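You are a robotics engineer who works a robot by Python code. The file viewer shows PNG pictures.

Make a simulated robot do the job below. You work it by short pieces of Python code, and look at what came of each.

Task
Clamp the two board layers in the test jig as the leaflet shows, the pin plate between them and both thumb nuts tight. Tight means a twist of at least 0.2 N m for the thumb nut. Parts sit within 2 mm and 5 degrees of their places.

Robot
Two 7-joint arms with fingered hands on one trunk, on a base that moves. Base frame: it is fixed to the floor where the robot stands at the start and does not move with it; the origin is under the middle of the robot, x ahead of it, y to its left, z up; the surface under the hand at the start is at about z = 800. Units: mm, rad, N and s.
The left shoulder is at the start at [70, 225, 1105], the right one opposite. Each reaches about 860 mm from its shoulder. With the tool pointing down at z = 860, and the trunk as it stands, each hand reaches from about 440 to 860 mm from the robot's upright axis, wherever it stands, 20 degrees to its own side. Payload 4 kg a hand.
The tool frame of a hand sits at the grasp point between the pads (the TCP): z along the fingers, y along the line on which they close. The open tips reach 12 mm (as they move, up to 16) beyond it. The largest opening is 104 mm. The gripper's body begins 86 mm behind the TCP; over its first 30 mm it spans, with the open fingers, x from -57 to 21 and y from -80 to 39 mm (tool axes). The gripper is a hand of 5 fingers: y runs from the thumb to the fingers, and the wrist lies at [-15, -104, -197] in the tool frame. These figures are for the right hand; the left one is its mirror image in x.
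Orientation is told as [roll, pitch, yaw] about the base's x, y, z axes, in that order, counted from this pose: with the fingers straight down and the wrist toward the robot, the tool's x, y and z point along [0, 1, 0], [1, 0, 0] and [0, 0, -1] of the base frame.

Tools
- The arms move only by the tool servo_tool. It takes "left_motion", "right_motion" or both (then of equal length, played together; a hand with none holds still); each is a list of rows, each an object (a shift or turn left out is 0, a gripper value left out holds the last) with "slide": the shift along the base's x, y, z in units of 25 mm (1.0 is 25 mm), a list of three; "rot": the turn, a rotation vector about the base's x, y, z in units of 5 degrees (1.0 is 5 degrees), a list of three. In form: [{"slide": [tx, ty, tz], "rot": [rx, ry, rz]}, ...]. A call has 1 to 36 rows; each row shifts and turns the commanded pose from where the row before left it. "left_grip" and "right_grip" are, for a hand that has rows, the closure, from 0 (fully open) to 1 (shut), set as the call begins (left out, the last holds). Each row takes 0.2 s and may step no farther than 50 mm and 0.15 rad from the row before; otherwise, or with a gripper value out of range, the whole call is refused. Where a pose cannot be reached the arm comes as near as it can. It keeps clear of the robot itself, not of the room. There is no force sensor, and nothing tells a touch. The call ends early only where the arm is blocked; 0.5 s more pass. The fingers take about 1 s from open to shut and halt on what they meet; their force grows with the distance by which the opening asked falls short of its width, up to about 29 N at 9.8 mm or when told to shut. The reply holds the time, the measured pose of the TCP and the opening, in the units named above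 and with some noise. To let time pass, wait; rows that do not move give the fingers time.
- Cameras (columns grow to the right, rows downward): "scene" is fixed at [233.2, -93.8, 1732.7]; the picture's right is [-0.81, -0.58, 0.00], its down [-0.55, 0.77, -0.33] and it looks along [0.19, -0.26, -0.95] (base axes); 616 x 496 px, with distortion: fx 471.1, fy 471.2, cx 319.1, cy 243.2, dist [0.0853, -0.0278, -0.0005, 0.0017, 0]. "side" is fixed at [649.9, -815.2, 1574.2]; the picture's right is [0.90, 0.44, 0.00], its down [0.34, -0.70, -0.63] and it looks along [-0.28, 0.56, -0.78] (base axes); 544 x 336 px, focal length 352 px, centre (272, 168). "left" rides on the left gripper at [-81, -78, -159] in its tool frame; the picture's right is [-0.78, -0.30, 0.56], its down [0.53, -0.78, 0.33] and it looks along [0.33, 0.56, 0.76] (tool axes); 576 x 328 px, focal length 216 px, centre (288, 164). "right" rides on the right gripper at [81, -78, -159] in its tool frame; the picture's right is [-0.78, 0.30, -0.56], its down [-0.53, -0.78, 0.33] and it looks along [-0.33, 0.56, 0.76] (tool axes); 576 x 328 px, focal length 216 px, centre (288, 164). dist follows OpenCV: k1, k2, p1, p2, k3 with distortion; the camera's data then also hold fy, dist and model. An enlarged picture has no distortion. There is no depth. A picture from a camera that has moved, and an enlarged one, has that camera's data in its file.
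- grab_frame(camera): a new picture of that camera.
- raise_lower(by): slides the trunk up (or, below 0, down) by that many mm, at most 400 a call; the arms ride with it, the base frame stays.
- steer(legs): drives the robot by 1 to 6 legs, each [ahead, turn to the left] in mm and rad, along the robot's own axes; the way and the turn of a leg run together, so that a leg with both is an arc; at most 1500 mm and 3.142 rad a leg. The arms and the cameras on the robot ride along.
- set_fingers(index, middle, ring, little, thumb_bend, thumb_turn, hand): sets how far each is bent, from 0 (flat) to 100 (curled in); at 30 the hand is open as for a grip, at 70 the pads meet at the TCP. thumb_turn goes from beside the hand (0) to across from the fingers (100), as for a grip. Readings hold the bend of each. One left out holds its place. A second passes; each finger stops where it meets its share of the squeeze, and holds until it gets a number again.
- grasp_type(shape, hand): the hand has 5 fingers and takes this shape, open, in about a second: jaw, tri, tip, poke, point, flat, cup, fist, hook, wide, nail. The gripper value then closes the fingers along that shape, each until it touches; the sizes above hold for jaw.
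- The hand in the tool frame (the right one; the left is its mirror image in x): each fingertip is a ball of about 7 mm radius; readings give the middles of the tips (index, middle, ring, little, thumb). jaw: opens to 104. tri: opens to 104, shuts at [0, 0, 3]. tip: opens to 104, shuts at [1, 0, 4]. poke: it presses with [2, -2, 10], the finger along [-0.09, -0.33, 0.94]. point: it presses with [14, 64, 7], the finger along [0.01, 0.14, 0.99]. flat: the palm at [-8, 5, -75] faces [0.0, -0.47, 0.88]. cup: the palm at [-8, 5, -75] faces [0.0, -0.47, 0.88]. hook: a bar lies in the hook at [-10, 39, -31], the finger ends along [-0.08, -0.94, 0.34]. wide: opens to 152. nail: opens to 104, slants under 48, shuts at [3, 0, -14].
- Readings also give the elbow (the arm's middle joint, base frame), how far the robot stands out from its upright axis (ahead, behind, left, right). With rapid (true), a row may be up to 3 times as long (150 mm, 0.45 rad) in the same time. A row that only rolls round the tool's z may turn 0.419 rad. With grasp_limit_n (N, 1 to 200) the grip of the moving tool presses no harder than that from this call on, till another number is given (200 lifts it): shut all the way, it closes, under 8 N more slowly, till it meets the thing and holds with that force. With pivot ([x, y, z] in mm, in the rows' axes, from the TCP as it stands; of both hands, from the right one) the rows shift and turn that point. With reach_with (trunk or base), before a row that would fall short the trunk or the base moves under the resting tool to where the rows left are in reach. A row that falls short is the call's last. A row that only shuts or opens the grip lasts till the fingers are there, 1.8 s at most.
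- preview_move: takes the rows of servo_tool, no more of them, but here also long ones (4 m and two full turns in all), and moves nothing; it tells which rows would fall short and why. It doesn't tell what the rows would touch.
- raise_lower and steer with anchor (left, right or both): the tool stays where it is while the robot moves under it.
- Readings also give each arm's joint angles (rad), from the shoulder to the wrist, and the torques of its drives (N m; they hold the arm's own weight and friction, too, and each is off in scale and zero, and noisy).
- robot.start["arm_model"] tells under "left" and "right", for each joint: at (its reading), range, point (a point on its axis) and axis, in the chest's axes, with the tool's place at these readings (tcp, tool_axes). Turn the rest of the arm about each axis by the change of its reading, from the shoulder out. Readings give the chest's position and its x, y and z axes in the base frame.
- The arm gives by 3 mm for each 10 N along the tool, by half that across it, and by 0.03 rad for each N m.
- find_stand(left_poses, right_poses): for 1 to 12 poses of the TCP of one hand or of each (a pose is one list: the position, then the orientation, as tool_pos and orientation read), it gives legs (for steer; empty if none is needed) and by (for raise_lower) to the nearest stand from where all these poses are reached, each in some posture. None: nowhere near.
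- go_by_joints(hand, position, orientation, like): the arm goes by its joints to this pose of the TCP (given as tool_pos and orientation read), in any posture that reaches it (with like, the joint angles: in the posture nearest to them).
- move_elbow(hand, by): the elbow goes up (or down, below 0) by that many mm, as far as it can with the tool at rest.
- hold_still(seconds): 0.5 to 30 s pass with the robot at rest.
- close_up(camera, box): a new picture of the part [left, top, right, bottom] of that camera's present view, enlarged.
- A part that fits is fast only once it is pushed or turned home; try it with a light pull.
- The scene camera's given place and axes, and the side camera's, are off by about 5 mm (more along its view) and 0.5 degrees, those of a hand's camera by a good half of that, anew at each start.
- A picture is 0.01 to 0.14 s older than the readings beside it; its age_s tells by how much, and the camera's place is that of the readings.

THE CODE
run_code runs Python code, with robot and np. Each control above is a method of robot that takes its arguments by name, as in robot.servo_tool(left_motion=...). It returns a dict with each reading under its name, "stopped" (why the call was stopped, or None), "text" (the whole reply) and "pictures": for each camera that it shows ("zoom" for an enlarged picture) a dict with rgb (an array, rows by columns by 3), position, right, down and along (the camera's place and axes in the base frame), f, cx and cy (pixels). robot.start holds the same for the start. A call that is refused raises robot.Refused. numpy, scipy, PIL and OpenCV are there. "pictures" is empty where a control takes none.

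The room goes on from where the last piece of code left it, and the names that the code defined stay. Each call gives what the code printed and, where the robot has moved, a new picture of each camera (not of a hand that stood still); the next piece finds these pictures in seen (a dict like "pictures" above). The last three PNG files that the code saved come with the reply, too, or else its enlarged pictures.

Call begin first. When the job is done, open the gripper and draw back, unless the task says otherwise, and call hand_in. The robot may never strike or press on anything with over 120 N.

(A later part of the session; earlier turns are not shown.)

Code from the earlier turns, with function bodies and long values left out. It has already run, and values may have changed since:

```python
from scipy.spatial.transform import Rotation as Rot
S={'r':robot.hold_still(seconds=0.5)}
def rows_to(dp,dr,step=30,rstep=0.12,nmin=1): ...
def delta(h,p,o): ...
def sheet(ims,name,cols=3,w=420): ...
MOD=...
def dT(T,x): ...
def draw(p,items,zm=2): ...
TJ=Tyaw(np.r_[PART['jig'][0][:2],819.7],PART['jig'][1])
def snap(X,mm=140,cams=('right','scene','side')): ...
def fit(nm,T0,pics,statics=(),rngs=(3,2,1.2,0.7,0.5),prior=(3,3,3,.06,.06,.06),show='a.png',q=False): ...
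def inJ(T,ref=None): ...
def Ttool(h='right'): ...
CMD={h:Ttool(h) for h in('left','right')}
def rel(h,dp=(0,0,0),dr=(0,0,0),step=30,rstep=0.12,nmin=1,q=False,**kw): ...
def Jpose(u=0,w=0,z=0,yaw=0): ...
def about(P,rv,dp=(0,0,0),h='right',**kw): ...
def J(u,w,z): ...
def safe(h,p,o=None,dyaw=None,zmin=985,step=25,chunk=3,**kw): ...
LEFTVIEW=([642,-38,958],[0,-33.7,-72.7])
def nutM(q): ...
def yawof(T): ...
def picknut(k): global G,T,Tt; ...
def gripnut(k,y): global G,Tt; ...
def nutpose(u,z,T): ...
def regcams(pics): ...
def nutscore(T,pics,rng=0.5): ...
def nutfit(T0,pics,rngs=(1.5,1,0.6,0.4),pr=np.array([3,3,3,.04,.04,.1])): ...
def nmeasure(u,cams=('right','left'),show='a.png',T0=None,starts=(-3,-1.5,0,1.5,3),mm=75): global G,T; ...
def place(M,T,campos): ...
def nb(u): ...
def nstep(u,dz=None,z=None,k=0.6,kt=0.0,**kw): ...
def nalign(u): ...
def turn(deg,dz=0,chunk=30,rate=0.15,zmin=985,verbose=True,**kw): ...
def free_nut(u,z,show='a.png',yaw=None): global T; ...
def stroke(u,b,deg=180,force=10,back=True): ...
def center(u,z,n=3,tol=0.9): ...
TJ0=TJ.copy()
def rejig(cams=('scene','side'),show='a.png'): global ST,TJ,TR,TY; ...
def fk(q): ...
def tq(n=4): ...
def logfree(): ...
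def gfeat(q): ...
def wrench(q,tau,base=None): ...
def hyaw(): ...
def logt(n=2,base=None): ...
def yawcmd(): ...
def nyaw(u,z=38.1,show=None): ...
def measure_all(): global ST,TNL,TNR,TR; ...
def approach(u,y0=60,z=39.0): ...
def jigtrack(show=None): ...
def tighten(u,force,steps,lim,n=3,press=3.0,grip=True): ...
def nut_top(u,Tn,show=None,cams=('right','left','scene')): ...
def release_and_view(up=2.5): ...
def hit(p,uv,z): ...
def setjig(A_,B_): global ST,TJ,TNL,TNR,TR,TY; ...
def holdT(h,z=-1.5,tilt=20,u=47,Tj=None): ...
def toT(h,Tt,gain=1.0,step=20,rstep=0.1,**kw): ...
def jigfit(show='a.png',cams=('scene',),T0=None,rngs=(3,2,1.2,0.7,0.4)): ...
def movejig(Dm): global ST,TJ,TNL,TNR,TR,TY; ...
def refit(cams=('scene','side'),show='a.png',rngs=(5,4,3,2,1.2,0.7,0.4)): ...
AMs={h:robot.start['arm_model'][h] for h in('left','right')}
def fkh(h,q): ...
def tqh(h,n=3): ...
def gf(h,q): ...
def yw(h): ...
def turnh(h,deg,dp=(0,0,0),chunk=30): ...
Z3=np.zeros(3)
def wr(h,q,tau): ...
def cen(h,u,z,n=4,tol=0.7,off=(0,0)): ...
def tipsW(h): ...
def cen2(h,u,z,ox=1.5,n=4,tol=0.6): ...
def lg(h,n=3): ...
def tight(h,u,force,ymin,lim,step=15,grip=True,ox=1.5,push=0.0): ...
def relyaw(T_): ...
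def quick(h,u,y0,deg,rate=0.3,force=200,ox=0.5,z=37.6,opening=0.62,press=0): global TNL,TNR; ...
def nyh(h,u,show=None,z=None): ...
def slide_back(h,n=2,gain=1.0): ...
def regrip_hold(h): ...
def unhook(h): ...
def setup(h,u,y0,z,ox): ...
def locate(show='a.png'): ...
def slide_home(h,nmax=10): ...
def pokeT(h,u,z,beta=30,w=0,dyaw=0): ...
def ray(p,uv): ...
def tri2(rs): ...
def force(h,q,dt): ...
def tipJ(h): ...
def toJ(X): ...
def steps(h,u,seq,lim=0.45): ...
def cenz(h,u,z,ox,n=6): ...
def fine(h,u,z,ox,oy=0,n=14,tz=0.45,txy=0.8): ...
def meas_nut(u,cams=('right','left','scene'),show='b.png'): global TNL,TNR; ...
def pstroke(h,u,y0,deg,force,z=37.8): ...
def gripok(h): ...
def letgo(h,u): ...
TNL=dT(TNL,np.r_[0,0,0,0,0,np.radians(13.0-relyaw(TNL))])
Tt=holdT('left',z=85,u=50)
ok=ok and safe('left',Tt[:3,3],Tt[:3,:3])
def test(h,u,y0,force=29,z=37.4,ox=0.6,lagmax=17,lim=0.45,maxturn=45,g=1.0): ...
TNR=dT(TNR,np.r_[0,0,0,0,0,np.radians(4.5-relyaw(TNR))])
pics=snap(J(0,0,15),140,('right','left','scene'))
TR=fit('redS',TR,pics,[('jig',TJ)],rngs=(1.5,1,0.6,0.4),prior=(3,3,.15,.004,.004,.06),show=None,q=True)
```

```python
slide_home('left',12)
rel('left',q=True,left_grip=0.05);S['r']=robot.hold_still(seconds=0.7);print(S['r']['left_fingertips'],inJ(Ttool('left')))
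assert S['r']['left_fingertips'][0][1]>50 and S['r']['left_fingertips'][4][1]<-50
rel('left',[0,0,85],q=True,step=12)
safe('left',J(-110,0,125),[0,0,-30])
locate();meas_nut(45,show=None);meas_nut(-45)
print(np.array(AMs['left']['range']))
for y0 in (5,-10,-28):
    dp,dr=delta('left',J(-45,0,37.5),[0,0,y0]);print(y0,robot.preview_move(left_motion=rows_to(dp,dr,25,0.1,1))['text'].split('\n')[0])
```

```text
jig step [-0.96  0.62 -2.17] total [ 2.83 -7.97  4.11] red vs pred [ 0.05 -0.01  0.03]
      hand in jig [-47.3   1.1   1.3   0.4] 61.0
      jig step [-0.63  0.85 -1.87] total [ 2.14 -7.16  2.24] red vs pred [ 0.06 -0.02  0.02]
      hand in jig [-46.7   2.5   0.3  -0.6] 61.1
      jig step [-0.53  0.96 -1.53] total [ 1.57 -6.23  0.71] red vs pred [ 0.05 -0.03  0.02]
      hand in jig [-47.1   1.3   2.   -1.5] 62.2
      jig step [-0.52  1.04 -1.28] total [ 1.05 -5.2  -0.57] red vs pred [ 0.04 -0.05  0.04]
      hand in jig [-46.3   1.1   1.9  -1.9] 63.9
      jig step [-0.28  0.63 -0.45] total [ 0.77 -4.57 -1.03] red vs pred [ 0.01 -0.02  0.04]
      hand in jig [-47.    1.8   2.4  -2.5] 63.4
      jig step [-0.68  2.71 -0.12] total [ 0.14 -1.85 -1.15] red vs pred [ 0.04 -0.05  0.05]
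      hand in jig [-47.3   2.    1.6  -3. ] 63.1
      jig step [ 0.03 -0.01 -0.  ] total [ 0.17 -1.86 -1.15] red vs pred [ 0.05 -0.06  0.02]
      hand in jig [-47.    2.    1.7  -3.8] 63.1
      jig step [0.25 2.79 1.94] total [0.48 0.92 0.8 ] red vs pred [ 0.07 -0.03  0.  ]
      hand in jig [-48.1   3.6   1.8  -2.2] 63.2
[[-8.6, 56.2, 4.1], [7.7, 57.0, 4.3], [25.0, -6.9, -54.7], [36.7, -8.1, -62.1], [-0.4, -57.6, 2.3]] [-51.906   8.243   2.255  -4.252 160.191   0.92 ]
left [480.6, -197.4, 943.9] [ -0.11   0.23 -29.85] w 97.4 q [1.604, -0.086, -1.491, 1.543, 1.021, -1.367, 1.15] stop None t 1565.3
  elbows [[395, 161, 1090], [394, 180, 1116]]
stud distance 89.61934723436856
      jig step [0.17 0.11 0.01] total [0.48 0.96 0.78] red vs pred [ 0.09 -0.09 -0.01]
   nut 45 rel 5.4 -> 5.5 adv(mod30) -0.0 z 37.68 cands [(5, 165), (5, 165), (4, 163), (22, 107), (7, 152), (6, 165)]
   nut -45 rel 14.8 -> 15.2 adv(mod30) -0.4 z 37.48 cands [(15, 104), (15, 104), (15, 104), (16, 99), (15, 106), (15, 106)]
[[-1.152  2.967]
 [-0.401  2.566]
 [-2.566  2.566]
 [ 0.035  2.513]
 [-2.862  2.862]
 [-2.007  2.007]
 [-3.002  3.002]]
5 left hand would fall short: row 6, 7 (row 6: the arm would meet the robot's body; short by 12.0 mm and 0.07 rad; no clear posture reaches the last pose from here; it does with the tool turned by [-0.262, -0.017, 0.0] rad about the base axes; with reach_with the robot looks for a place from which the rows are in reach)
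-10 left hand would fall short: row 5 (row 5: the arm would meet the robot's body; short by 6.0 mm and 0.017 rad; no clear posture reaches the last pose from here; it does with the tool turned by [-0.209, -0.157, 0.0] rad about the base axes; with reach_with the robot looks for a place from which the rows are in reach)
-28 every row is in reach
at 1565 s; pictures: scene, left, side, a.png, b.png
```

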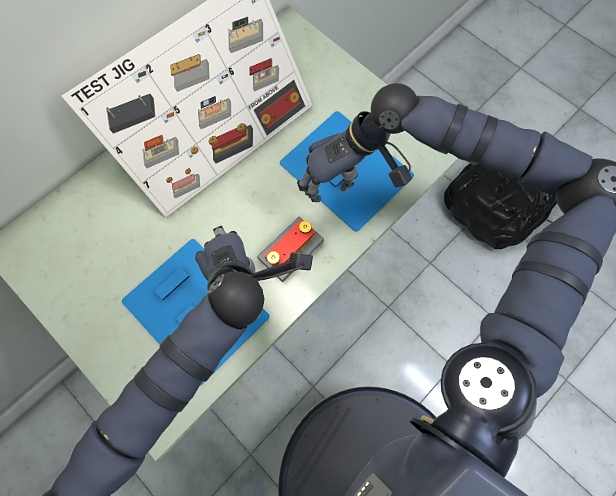

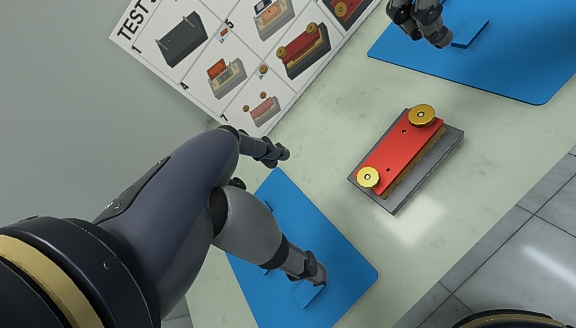

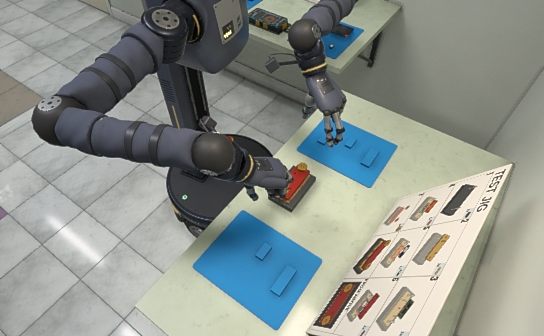

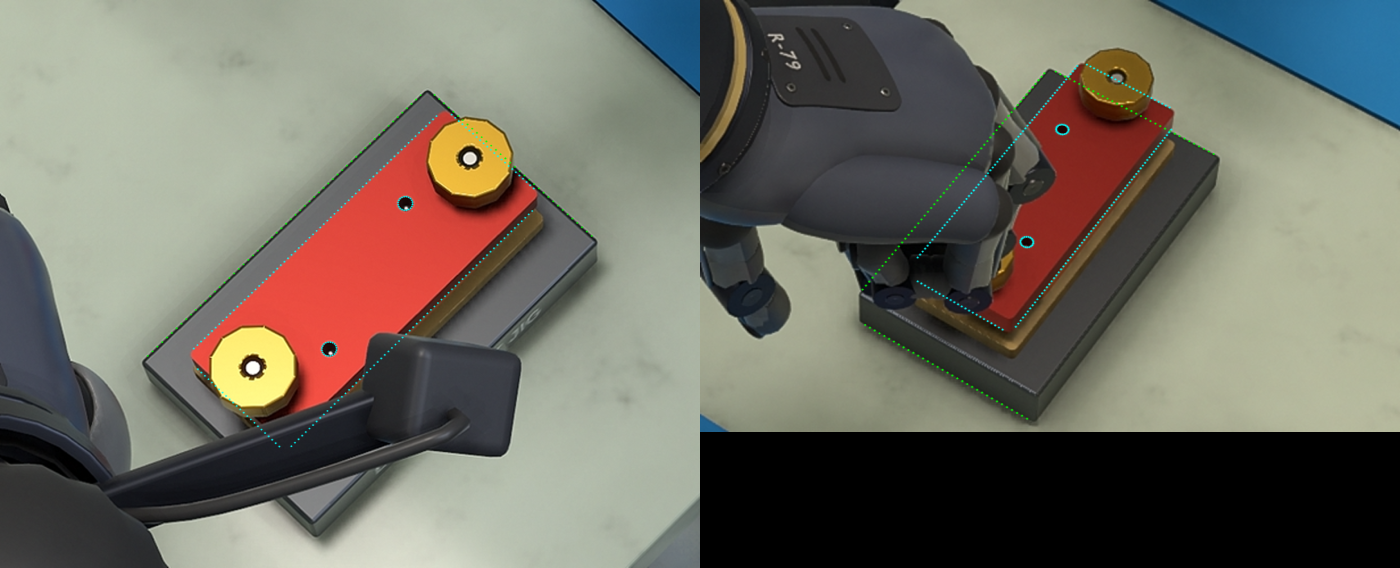

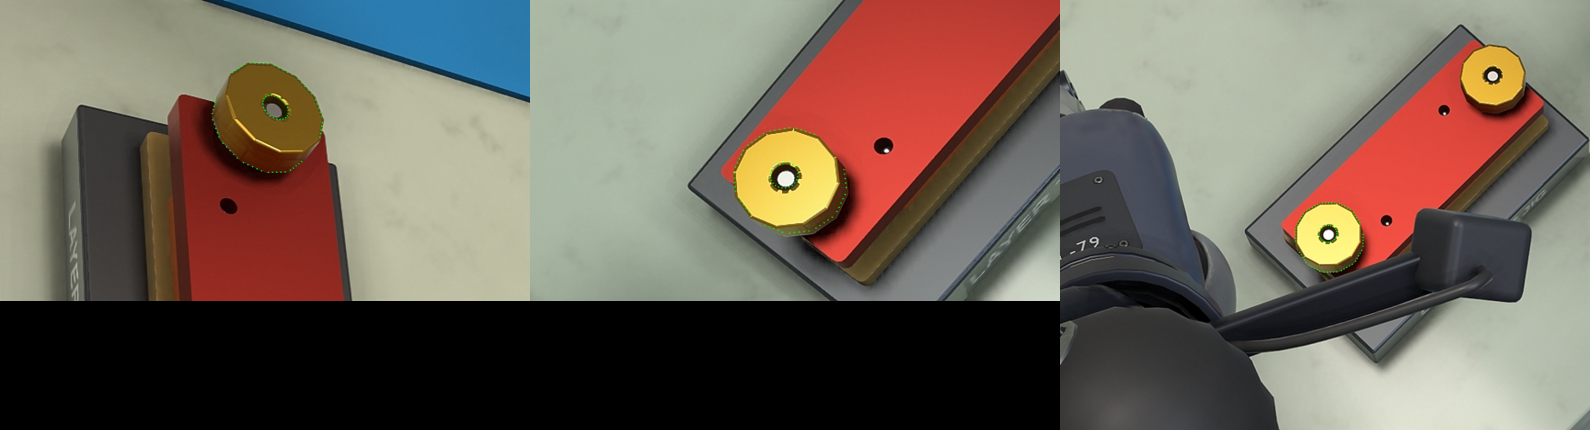

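```python
safe('left',J(-130,0,125),[0,0,-30])
S['r']=r=robot.grasp_type(shape='tip',hand='left');rel('left',left_grip=0.6,q=True,nmin=2);S['r']=r=robot.hold_still(seconds=0.6);print(r['left_fingertips'],r['left_width'])
S['r']=r=robot.grasp_type(shape='poke',hand='right');print(r['right_fingertips'])
Tt=pokeT('right',5,85,beta=21,dyaw=-10);ok=safe('right',Tt[:3,3],Tt[:3,:3],chunk=2)
def pinchT(h,z,psi,tilt=35,du=0):
    s=1 if h=='right' else -1;t=np.radians(tilt)
    zt=np.array([-s*np.sin(t),0,-np.cos(t)]);yt=np.array([0,1.,0]);R=Rot.from_rotvec([0,0,np.radians(psi)]).as_matrix()@np.c_[np.cross(yt,zt),yt,zt]
    H=np.eye(4);H[:3,:3]=R;H[:3,3]=np.array([s*(45+du),0,z])-R@np.array([s*0.5,0,3.5]);return TJ@H
toT('right',pokeT('right',0,45,beta=21,dyaw=-10),step=10)
for psi in (25,15,0,-15,-30):
    Tt=pinchT('left',33.5,psi);dp,dr=delta('left',Tt[:3,3],Tt[:3,:3]);print(psi,robot.preview_move(left_motion=rows_to(Z3,dr,25,0.1,1)+rows_to(dp,Z3,25,0.1,1))['text'].split('\n')[0])
```

```text
left [484.6, -177.6, 944.7] [ -0.17   0.11 -30.25] w 97.4 q [1.599, -0.024, -1.484, 1.6, 1.023, -1.367, 1.136] stop None t 1565.9
  elbows [[399, 197, 1115]]
[[0.4, 27.6, 4.3], [8.6, -3.9, -47.2], [25.0, -6.9, -54.7], [36.4, -7.7, -61.1], [0.2, -29.5, 3.4]] 39.6
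[[1.4, 7.0, 5.2], [-8.7, -2.8, -46.2], [-25.0, -7.3, -49.3], [-36.7, -8.1, -56.9], [11.6, 1.6, -39.1]]
right [461.9, -317.0, 908.8] [  0.06 -20.74  71.05] w 0.0 q [1.061, 1.463, -1.166, 1.765, 2.45, -1.0, -1.288] stop None t 1574.1
  elbows [[90, -555, 1105], [101, -554, 1095], [120, -553, 1084]]
   right err uwz [ 2.7 -0.6 -0.4] rot [-0.  -0.2  0.1] elbow [ 130. -550. 1073.] w 0.0 stop None
25 every row is in reach
15 every row is in reach
0 every row is in reach
-15 every row is in reach
-30 every row is in reach
at 1576 s; pictures: scene, right, left, side
```

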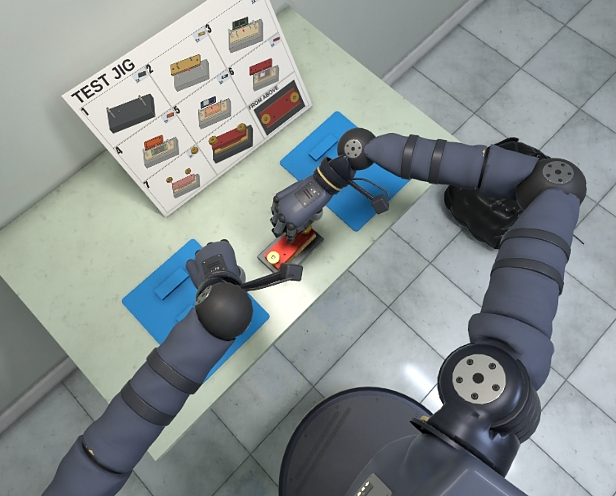

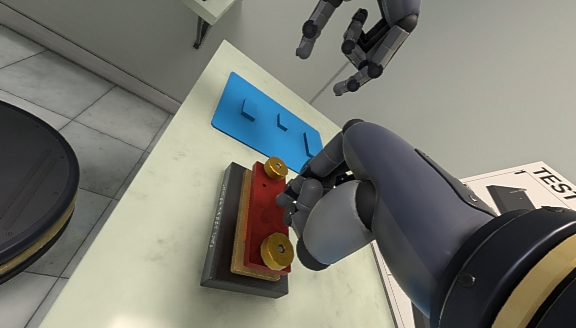

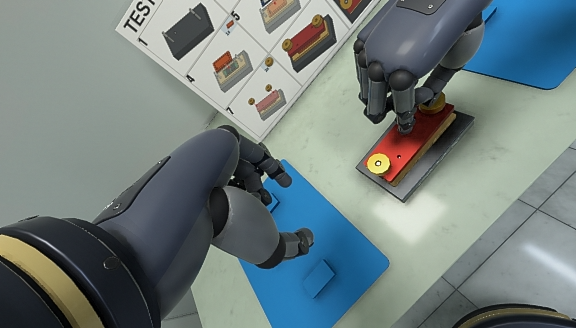

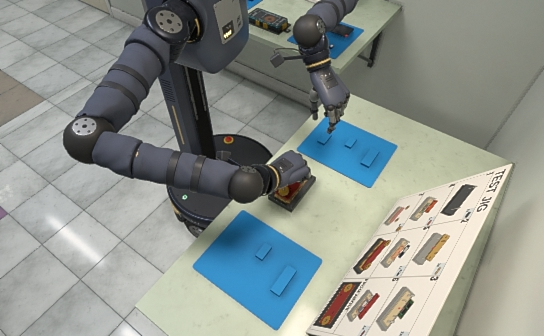

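```python
S['r']=r=robot.hold_still(seconds=0.5);print(r['right_fingertips'][0])
Tt=pinchT('left',85,22,du=25);ok=safe('left',Tt[:3,3],Tt[:3,:3],chunk=2,zmin=970)
if S['r']['left_elbow'][2]<1060: S['r']=r=robot.move_elbow(hand='left',by=70);print(r['left_elbow'])
toT('left',pinchT('left',55,22,du=5),step=10)
toT('left',pinchT('left',37,22),step=6)
for g in (0.6,0.5): toT('left',pinchT('left',33.5,22),gain=g,step=4)
toT('right',pokeT('right',-3,35,beta=21,dyaw=-10),step=4);print(tipJ('right'))
pics=snap(J(-25,0,35),120,('right','left','scene','side'))
sheet([p['rgb'] for p in pics],'a.png',cols=2,w=750)
```

```text
[2.4, 1.3, 3.0]
left [476.0, -233.2, 906.6] [-34.89  -0.11  13.64] w 39.6 q [1.365, -0.105, -1.543, 1.688, 0.531, -1.466, 2.243] stop None t 1580.6
  elbows [[396, 196, 1105], [398, 195, 1083], [398, 190, 1081], [394, 183, 1065], [391, 170, 1043]]
[393.4, 167.0, 1101.9]
   left err uwz [ 0.5 -1.3  0.3] rot [ 0.2 -0.   0.2] elbow [ 389.  149. 1053.] w 39.6 stop None
   left err uwz [-0.1  0.4 -0.6] rot [-0.1  0.  -0.4] elbow [ 380.  148. 1013.] w 39.6 stop None
   left err uwz [-0.  -0.6  2.1] rot [-0.  -0.1 -0.2] elbow [ 380.  149. 1010.] w 39.6 stop None
   left err uwz [-1.   0.8  0.3] rot [-0.   0.1  0.3] elbow [ 378.  149. 1011.] w 39.6 stop None
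   right err uwz [ 0.9  1.3 -1.5] rot [-0.  -0.2  0.1] elbow [ 136. -547. 1075.] w 0.0 stop None
[-2.127  1.296 33.505]
at 1587 s; pictures: scene, right, left, side, a.png
```

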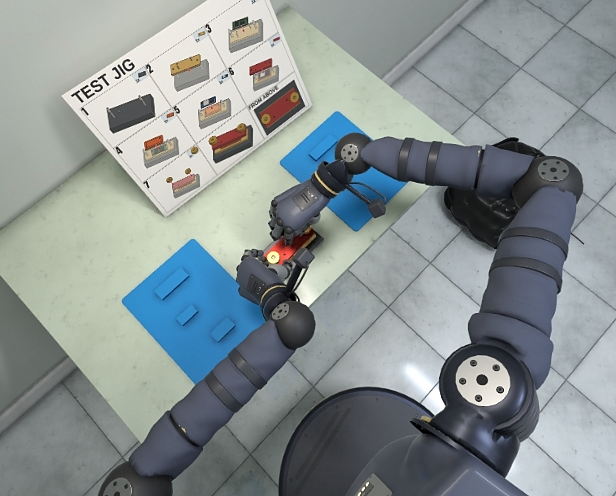

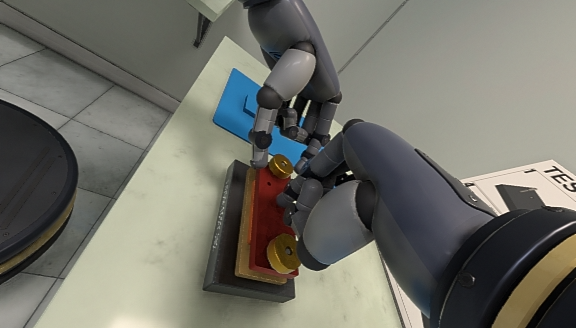

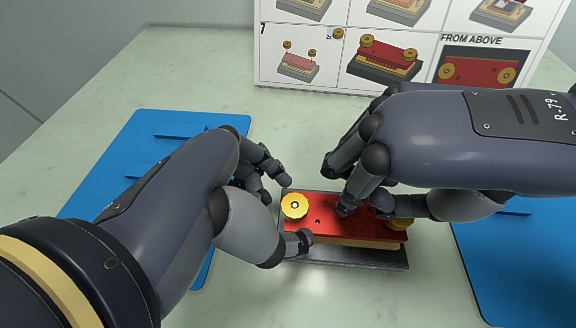

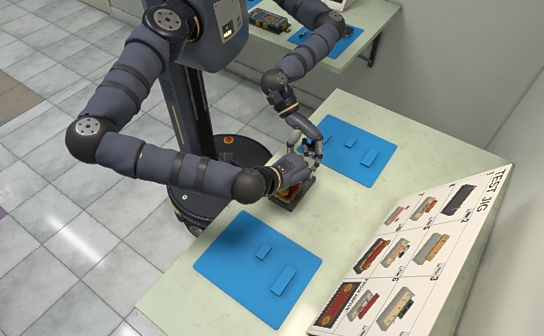

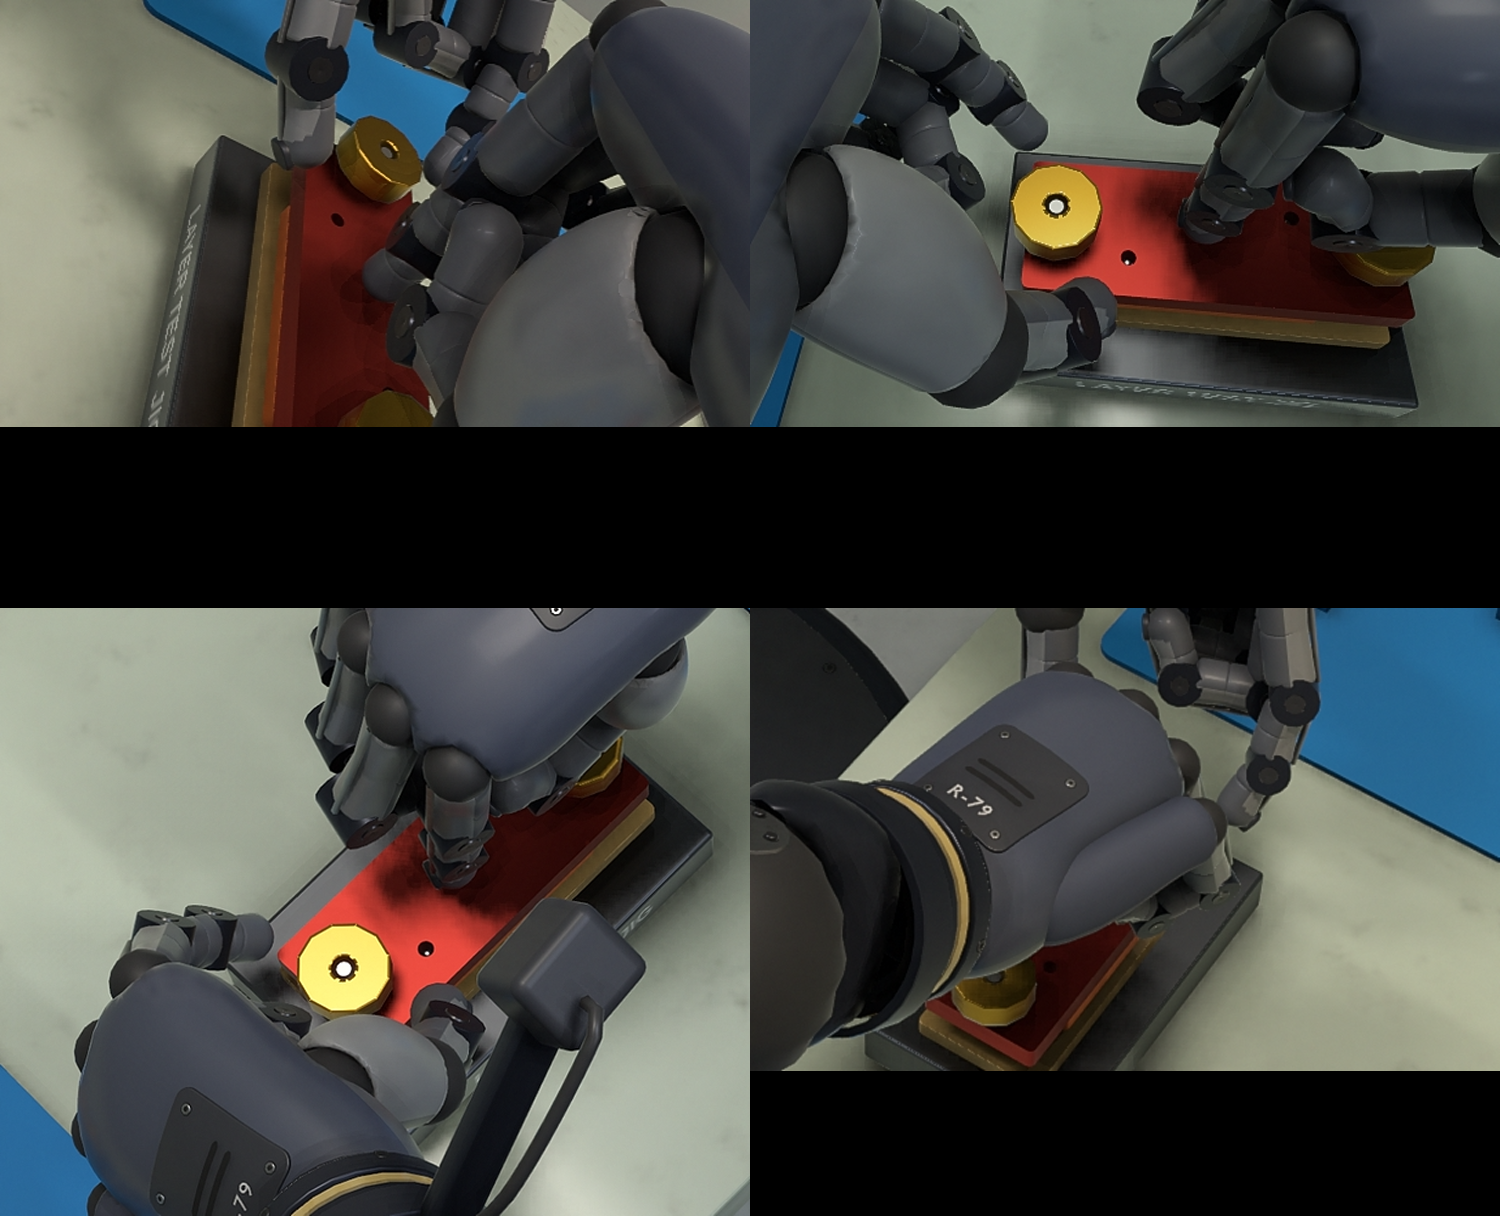

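```python
def press(h,target):
    global TB
    qb,TB=tqh(h,3);F=np.zeros(3)
    for i in range(10):
        dz=-np.clip((target+F[2])/1.5,2,7);lat=-np.clip(F[:2]*0.4,-2,2)*(i>0)
        r=rel(h,[lat[0],lat[1],dz],q=True,step=3);q,t=tqh(h,1);F=force(h,q,t-TB)
        print('   press',F.round(1),'tip',tipJ(h).round(1))
        if r['stopped'] or -F[2]>target-2 or np.abs(F[:2]).max()>14: break
def track(u,cams=('left','scene'),show='b.png'):
    global TNL,TNR
    Tn=TNL if u<0 else TNR
    pics=regcams(snap(J(u*0.85,0,36),75,cams))
    C=[nutfit(dT(Tn,np.r_[0,0,0,0,0,np.radians(a)]),pics,rngs=(1,0.6,0.4),pr=np.array([.4,.4,.2,.005,.005,.2])) for a in range(0,-30,-5)]
    sc=[nutscore(t,pics).sum() for t in C];T1=C[int(np.argmax(sc))];adv=(relyaw(Tn)-relyaw(T1)+6)%30-6
    print(f"   nut {u} rel {relyaw(Tn):.1f} -> {relyaw(T1):.1f} adv {adv:.1f} cands {[(round(relyaw(c)),int(s)) for c,s in zip(C,sc)]}")
    if show: sheet([draw(p,[(MOD['nut'],T1,(0,255,0))]) for p in pics],show,cols=2,w=700)
    if u<0: TNL=T1
    else: TNR=T1
    return adv
def pinfo(h):
    u=-45 if h=='left' else 45;T_=Ttool(h);f=S['r'][h+'_fingertips']
    P=[(np.linalg.inv(TJ)@T_@np.r_[f[i],1])[:3]-[u,0,0] for i in(0,4)]
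    print('   tips about stud',P[0].round(1),P[1].round(1),'w',S['r'][h+'_width']);return P
def pturn(h,deg,n):
    u=-45 if h=='left' else 45;tot=0
    for i in range(n):
        r=about(J(u,0,33.5),[0,0,-deg/n],h=h,q=True,rstep=0.08);P=pinfo(h)
        if r['stopped'] or min(np.hypot(*P[0][:2]),np.hypot(*P[1][:2]))<11 or max(P[0][2],P[1][2])>39.5: print('   stop');break
        tot+=track(u,cams=(h,'scene'))
    return tot
ADV={45:0.0,-45:0.0}
track(-45)
press('right',40)
pinfo('left')
rel('left',q=True,left_grip=1.0,grasp_limit_n=6);pinfo('left')
ADV[-45]+=track(-45)
ADV[-45]+=pturn('left',40,4)
rel('left',q=True,left_grip=0.62);pinfo('left');ADV[-45]+=track(-45);print(ADV)
```

```text
nut -45 rel 15.2 -> 14.5 adv 0.7 cands [(15, 68), (14, 65), (15, 75), (8, 38), (15, 72), (15, 62)]
   press [-0.3  1.  -4.8] tip [-1.5  1.9 30.4]
   press [  0.5   2.8 -16.8] tip [ 0.2  0.8 29.7]
   press [  2.4   3.7 -33.8] tip [ 1.4 -0.7 27.4]
   press [  1.5   4.9 -36.3] tip [ 3.  -1.3 28.5]
STOPPED stopped in row 2 (right hand): the arm was blocked; the commanded pose is now the measured one
   press [-0.2  0.6 -7.5] tip [ 3.5  4.6 29.4]
   tips about stud [-11.6  26.5  33.9] [  9.8 -26.4  34.7] w 39.9
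   tips about stud [-6.5 11.3 38.4] [  3.4 -14.1  39.4] w 1.4
   nut -45 rel 14.5 -> 5.3 adv 9.2 cands [(15, 35), (16, 36), (6, 40), (5, 43), (21, 41), (16, 37)]
   tips about stud [ 4.1  1.7 46. ] [ 3.4 -8.5 45. ] w 0.6
   stop
   tips about stud [-5.6 28.6 32.6] [  4.6 -25.9  33. ] w 38.2
   nut -45 rel 5.3 -> 5.6 adv -0.3 cands [(1, 29), (29, 26), (28, 26), (6, 32), (8, 26), (7, 26)]
{45: 0.0, -45: 8.896753610965126}
at 1601 s; pictures: scene, right, left, side, b.png
```

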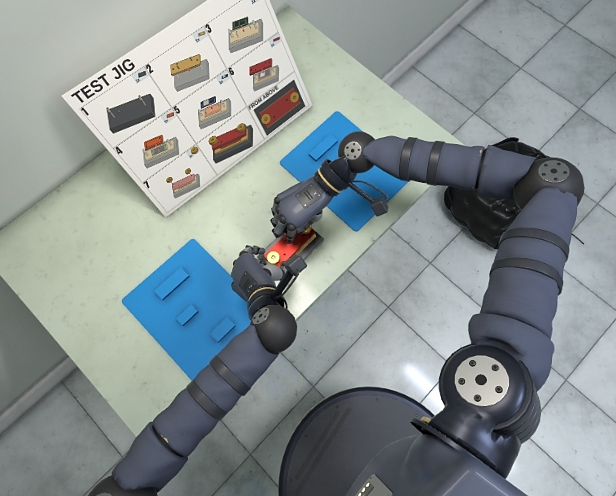

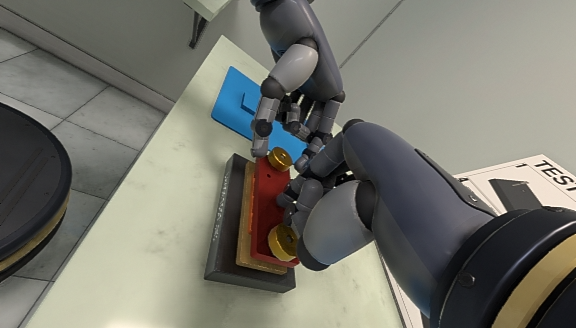

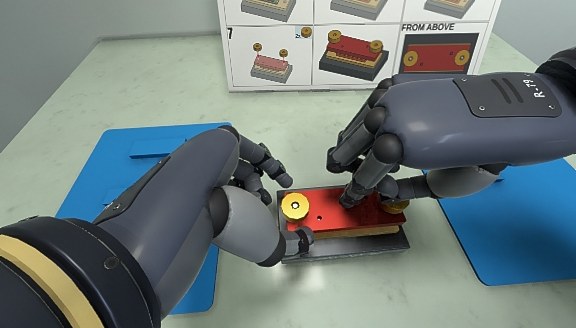

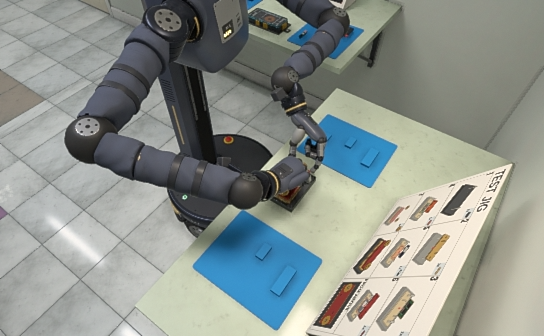

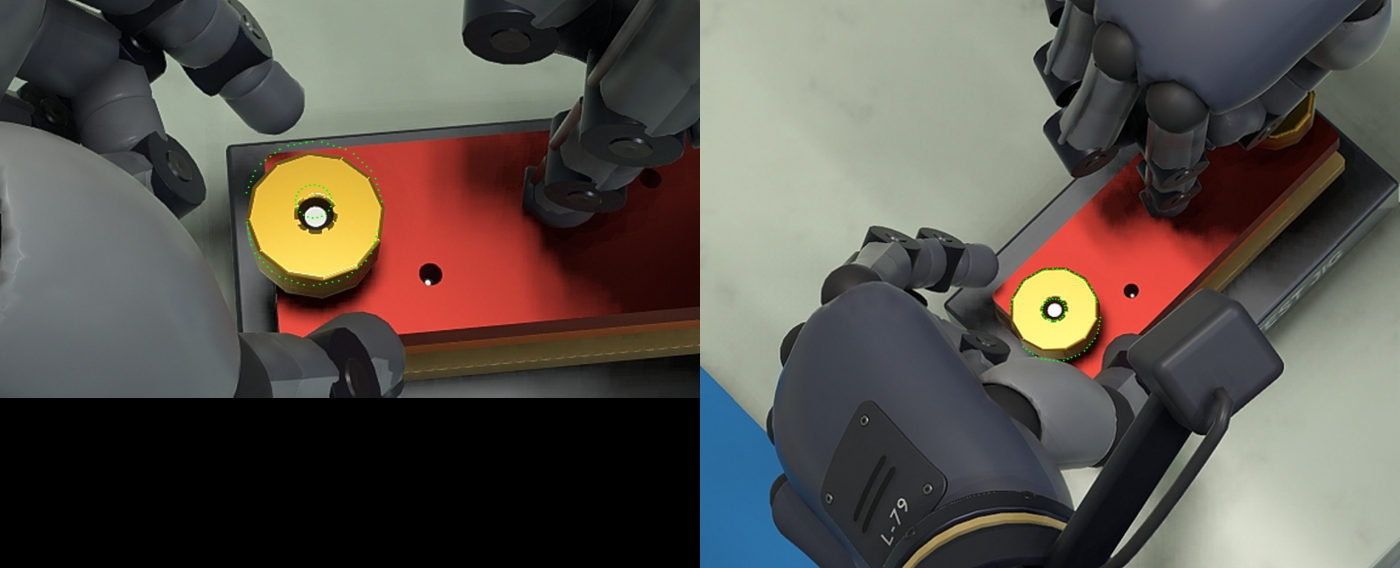

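```python
import inspect
r=robot.hold_still(seconds=0.5)
print(r['text'])
```

```text
clock: 1601.8
left_tool_pos: [472.3, -259.0, 855.2]
left_orientation: [-0.61, -0.003, 0.061]
left_width: 38.2
left_shape: tip
left_bend: [54.0, 93.0, 95.0, 96.0, 56.0, 100.0]
left_fingertips: [[-0.8, 27.1, 4.2], [7.4, -3.4, -47.5], [25.5, -6.8, -55.0], [36.3, -7.2, -61.7], [0.2, -28.3, 2.9]]
left_joint angles: [1.285, -0.108, -1.607, 1.592, 0.48, -1.232, 2.119]
left_joint torques: [15.28, -3.37, 7.35, 1.51, -0.9, 0.26, -0.08]
left_elbow: [382.2, 169.3, 1013.7]
right_tool_pos: [470.1, -312.7, 852.9]
right_orientation: [-0.007, -0.387, 1.241]
right_width: 0.0
right_shape: poke
right_bend: [71.0, 93.0, 95.0, 96.0, 100.0, 100.0]
right_fingertips: [[2.8, -0.1, 3.2], [-9.2, -3.9, -47.2], [-24.8, -7.1, -55.2], [-37.6, -8.3, -60.5], [6.0, -2.9, -40.6]]
right_joint angles: [1.025, 1.41, -1.293, 1.702, 2.529, -0.906, -1.473]
right_joint torques: [6.28, 6.15, 4.69, -0.02, -0.17, 0.03, -0.14]
right_elbow: [137.3, -549.2, 1071.7]
trunk travel left (down, up): [-601.0, 339.0]
robot x, y, heading: [3.0, -0.3, -0.002]
stands out: [524.0, 270.0, 308.0, 609.0]
chest position: [-0.7, 0.6, 1105.5]
chest axes: [[1.0, 0.0, 0.0007], [0.0, 1.0, -0.0001], [-0.0007, 0.0001, 1.0]]
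at 1602 s; pictures: scene, side
```

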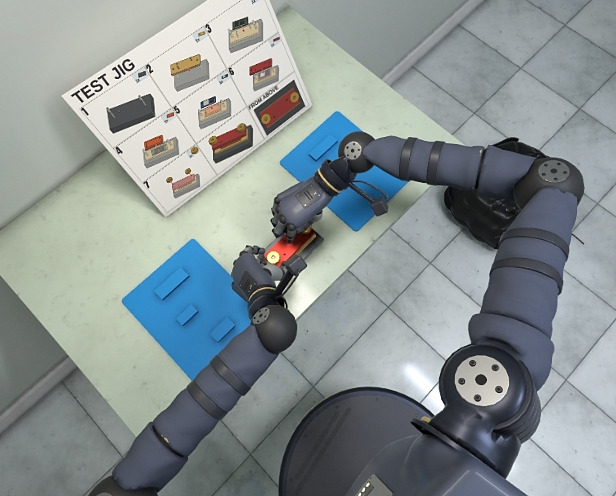

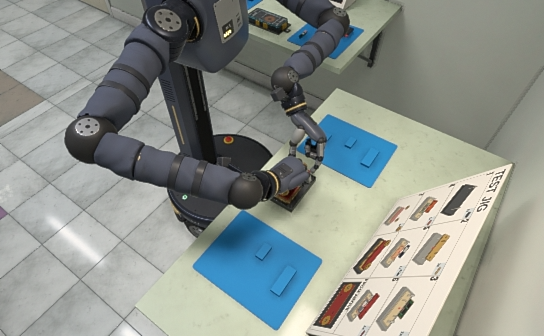

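```python
print(inJ(Ttool('left')),inJ(Ttool('right')), LEFTVIEW)
print('cmd-meas',CMD['left'][:3,3]-Ttool('left')[:3,3],CMD['right'][:3,3]-Ttool('right')[:3,3])
zl=Ttool('left')[:3,2];print(zl)
rel('left',-zl*15+np.array([0,0,10]),step=8)
rel('left',-zl*30+np.array([0,0,25]),step=20)
rel('right',[0,0,15],step=8)
rel('right',[0,0,40],step=20)
```

```text
[-47.84    1.428  35.551 -15.34  144.375   5.069] [   5.705    7.184   33.247  105.311 -126.14   -24.946] ([642, -38, 958], [0, -33.7, -72.7])
cmd-meas [-0.788 -0.348  0.803] [ -4.958  -0.513 -29.811]
[ 0.037 -0.572 -0.82 ]
left [471.6, -249.4, 878.5] [-34.95  -0.17   3.5 ] w 38.2 q [1.328, -0.08, -1.578, 1.644, 0.527, -1.265, 2.112] stop None t 1602.8
   meas-cmd [0.448 1.273 0.203] [-0.058  6.755 10.062]
left [469.6, -231.0, 930.4] [-34.95  -0.17   3.5 ] w 38.1 q [1.4, -0.033, -1.499, 1.731, 0.618, -1.337, 2.079] stop None t 1603.8
   meas-cmd [-0.43   2.523  2.513] [-0.058  6.755 10.062]
right [469.3, -312.7, 863.1] [ -0.46 -21.89  71.05] w 0.0 q [1.04, 1.419, -1.281, 1.717, 2.512, -0.916, -1.436] stop None t 1604.5
   meas-cmd [ 4.158  0.513 25.011] [ 0.645 -0.942 -0.187]
right [468.5, -313.5, 902.5] [ -0.46 -21.94  71.1 ] w 0.0 q [1.093, 1.447, -1.23, 1.751, 2.484, -0.969, -1.333] stop None t 1605.5
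   meas-cmd [ 3.358 -0.287 24.411] [ 0.699 -0.96  -0.13 ]
at 1606 s; pictures: scene, right, left, side
```

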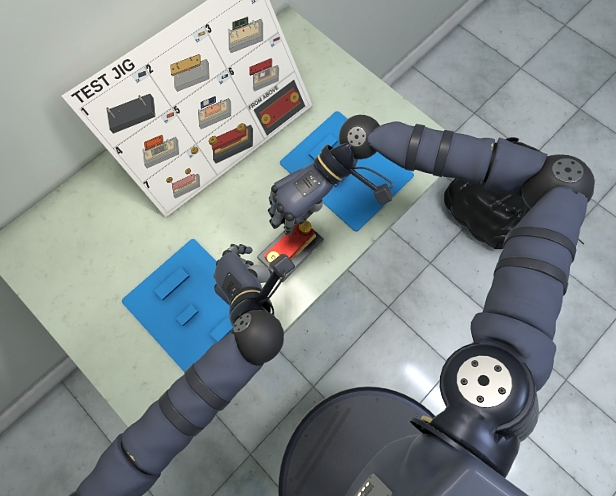

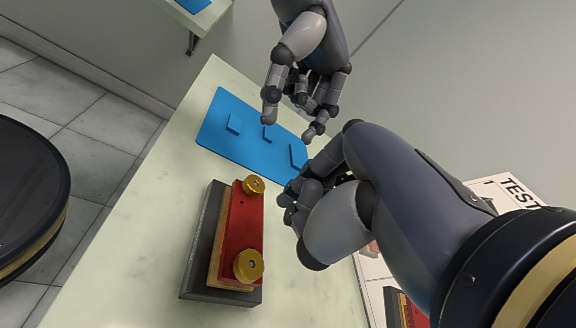

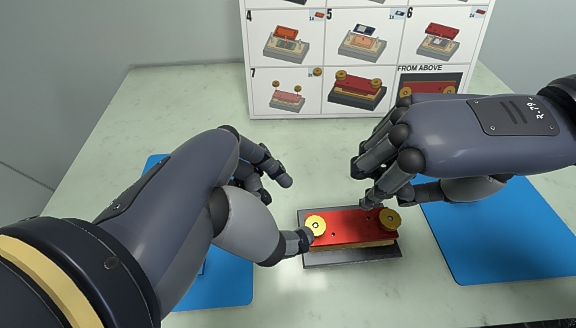

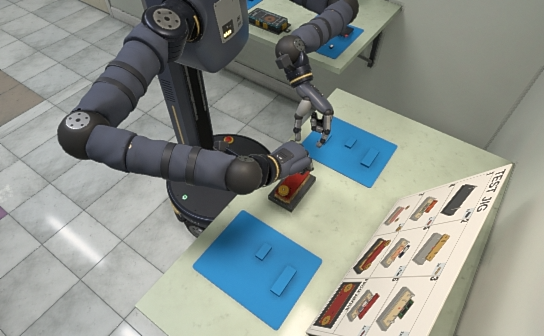

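```python
safe('left',[500,-170,990],[-25,-5,-15])
safe('left',[600,-60,990],[0,-25,-65])
safe('left',*LEFTVIEW)
safe('right',J(60,0,125),[0,-10,40])
safe('right',J(85,0,110),[0,0,-5])
robot.grasp_type(shape='tri',hand='right')
robot.grasp_type(shape='tri',hand='left')
rel('right',q=True,right_grip=0.62,grasp_limit_n=200)
print(locate(), inJ(TJ,TJ0))
```

```text
left [498.7, -169.7, 990.2] [-25.21  -5.16 -14.95] w 37.9 q [1.574, 0.175, -1.436, 1.777, 0.932, -1.171, 1.573] stop None t 1607.8
  elbows [[399, 229, 1081], [397, 261, 1108]]
left [601.5, -61.1, 990.0] [  0.   -25.15 -64.86] w 37.9 q [1.51, 0.497, -1.436, 1.559, 1.639, -0.595, -0.141] stop None t 1612.3
  elbows [[393, 299, 1103], [386, 329, 1105], [377, 353, 1112], [367, 367, 1091]]
left [641.7, -38.7, 958.3] [ -0.11 -33.46 -72.65] w 37.9 q [1.255, 0.452, -1.171, 1.3, 2.005, -0.709, -0.827] stop None t 1613.8
  elbows [[363, 352, 1020]]
right [454.8, -365.8, 945.8] [ 0.17 -9.85 39.82] w 0.0 q [1.157, 1.662, -1.133, 2.012, 1.955, -0.817, -0.469] stop None t 1616.2
  elbows [[88, -555, 1106], [63, -555, 1117]]
right [451.4, -390.1, 929.2] [ 0.06 -0.17 -5.27] w 0.0 q [1.103, 1.602, -1.038, 2.204, 1.178, -1.129, 0.791] stop None t 1619.4
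  elbows [[55, -557, 1121], [63, -556, 1120], [81, -553, 1111]]
stud distance 89.61932827819099
      jig step [0.14 0.11 0.01] total [0.46 0.95 0.78] red vs pred [ 0.12 -0.1  -0.01]
[ 0.144  0.106  0.    -0.002 -0.005  0.015] [ 0.456  0.951 -0.047 -0.002 -0.005  0.784]
at 1625 s; pictures: scene, right, left, side, a.png
```

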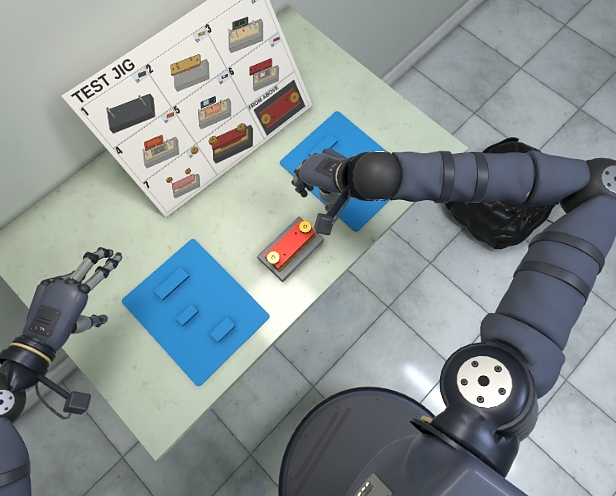

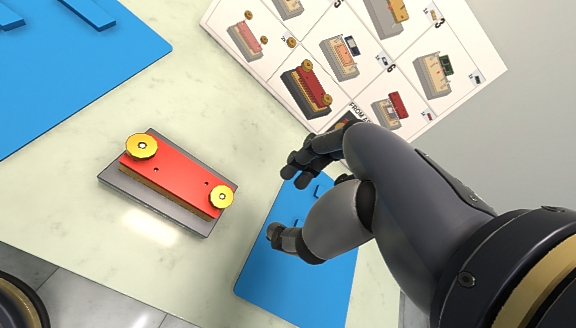

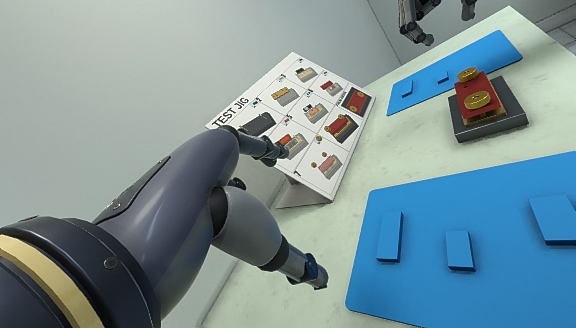

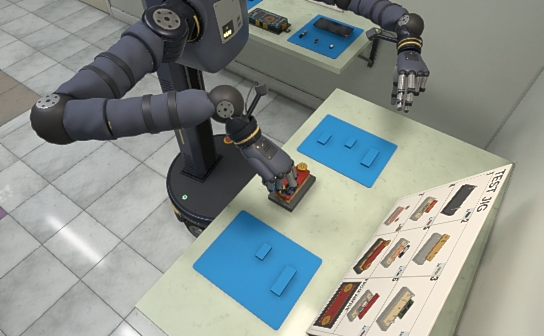

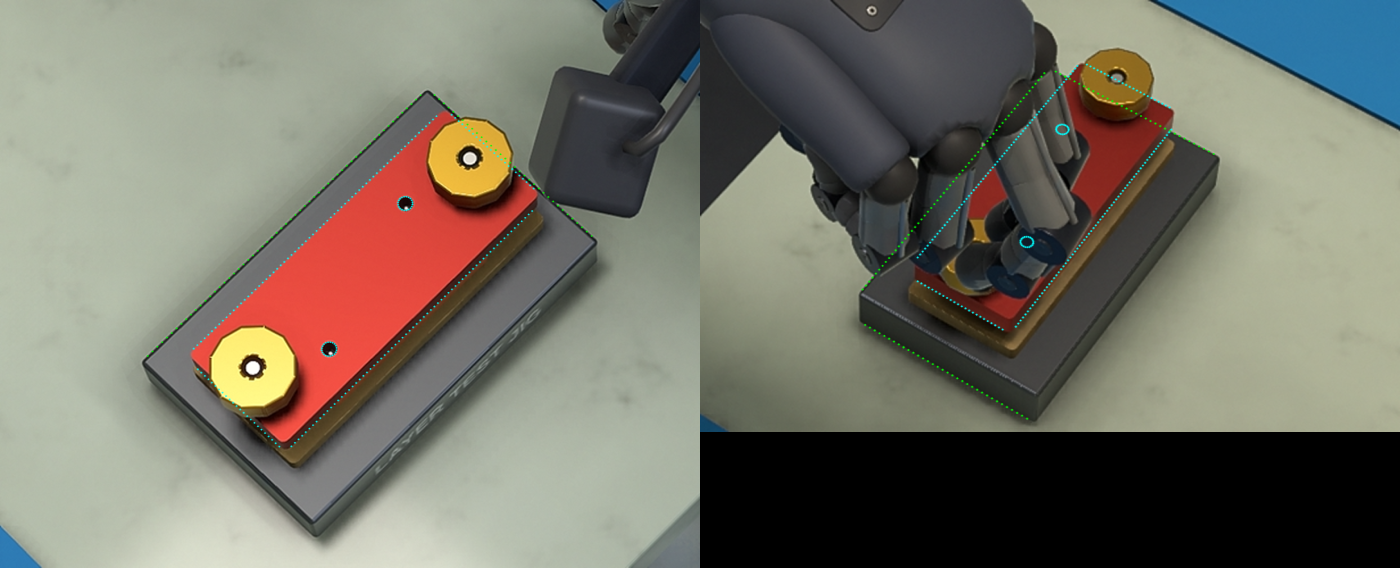

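```python
print(relyaw(TNL),relyaw(TNR),inJ(TNL),inJ(TNR))
measure_all()
print('L',relyaw(TNL),inJ(TNL),'R',relyaw(TNR),inJ(TNR))
meas_nut(-45,show='a.png');meas_nut(45,show='c.png')
```

```text
5.6090753334031405 5.450313200074451 [-45.37   -0.113  37.423  -0.558   0.015 -54.391] [ 44.951  -0.098  37.683   0.048   0.038 -24.55 ]
 fit scene:80/83(0.01) side:51/79(0.05)
 sd [0.034 0.038 0.01  0.027 0.028 0.048] cam shifts []
jig moved [-0.015 -0.002 -0.     0.    -0.004  0.   ] total [ 0.441  0.949 -0.048 -0.002 -0.009  0.784]
red [ 0.658  0.55  23.555 -0.491 -0.048 -0.064]
red [ 0.662  0.613 23.261 -0.185 -0.029 -0.054]
  free nut bottom [ 0.048 -0.059 23.277] tilt [0.394 0.199] yaw mod30 29.5 score [56. 57.]
  free nut bottom [ 0.172  0.018 23.34 ] tilt [-0.352  0.189] yaw mod30 6.4 score [60. 55.]
L 15.042966415020004 [-44.914   0.064  37.34   -0.041  -0.408 -44.956] R 8.22738955353471 [ 45.145  -0.01   37.276  -0.271   0.352 -21.772]
   nut -45 rel 15.0 -> 15.3 adv(mod30) -0.3 z 37.34 cands [(15, 135), (15, 135), (15, 135), (24, 103), (15, 135), (15, 136)]
   nut 45 rel 8.2 -> 5.5 adv(mod30) 2.8 z 37.29 cands [(5, 169), (5, 167), (5, 167), (5, 168), (6, 168), (5, 168)]
at 1643 s; pictures: b.png, a.png, c.png
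```

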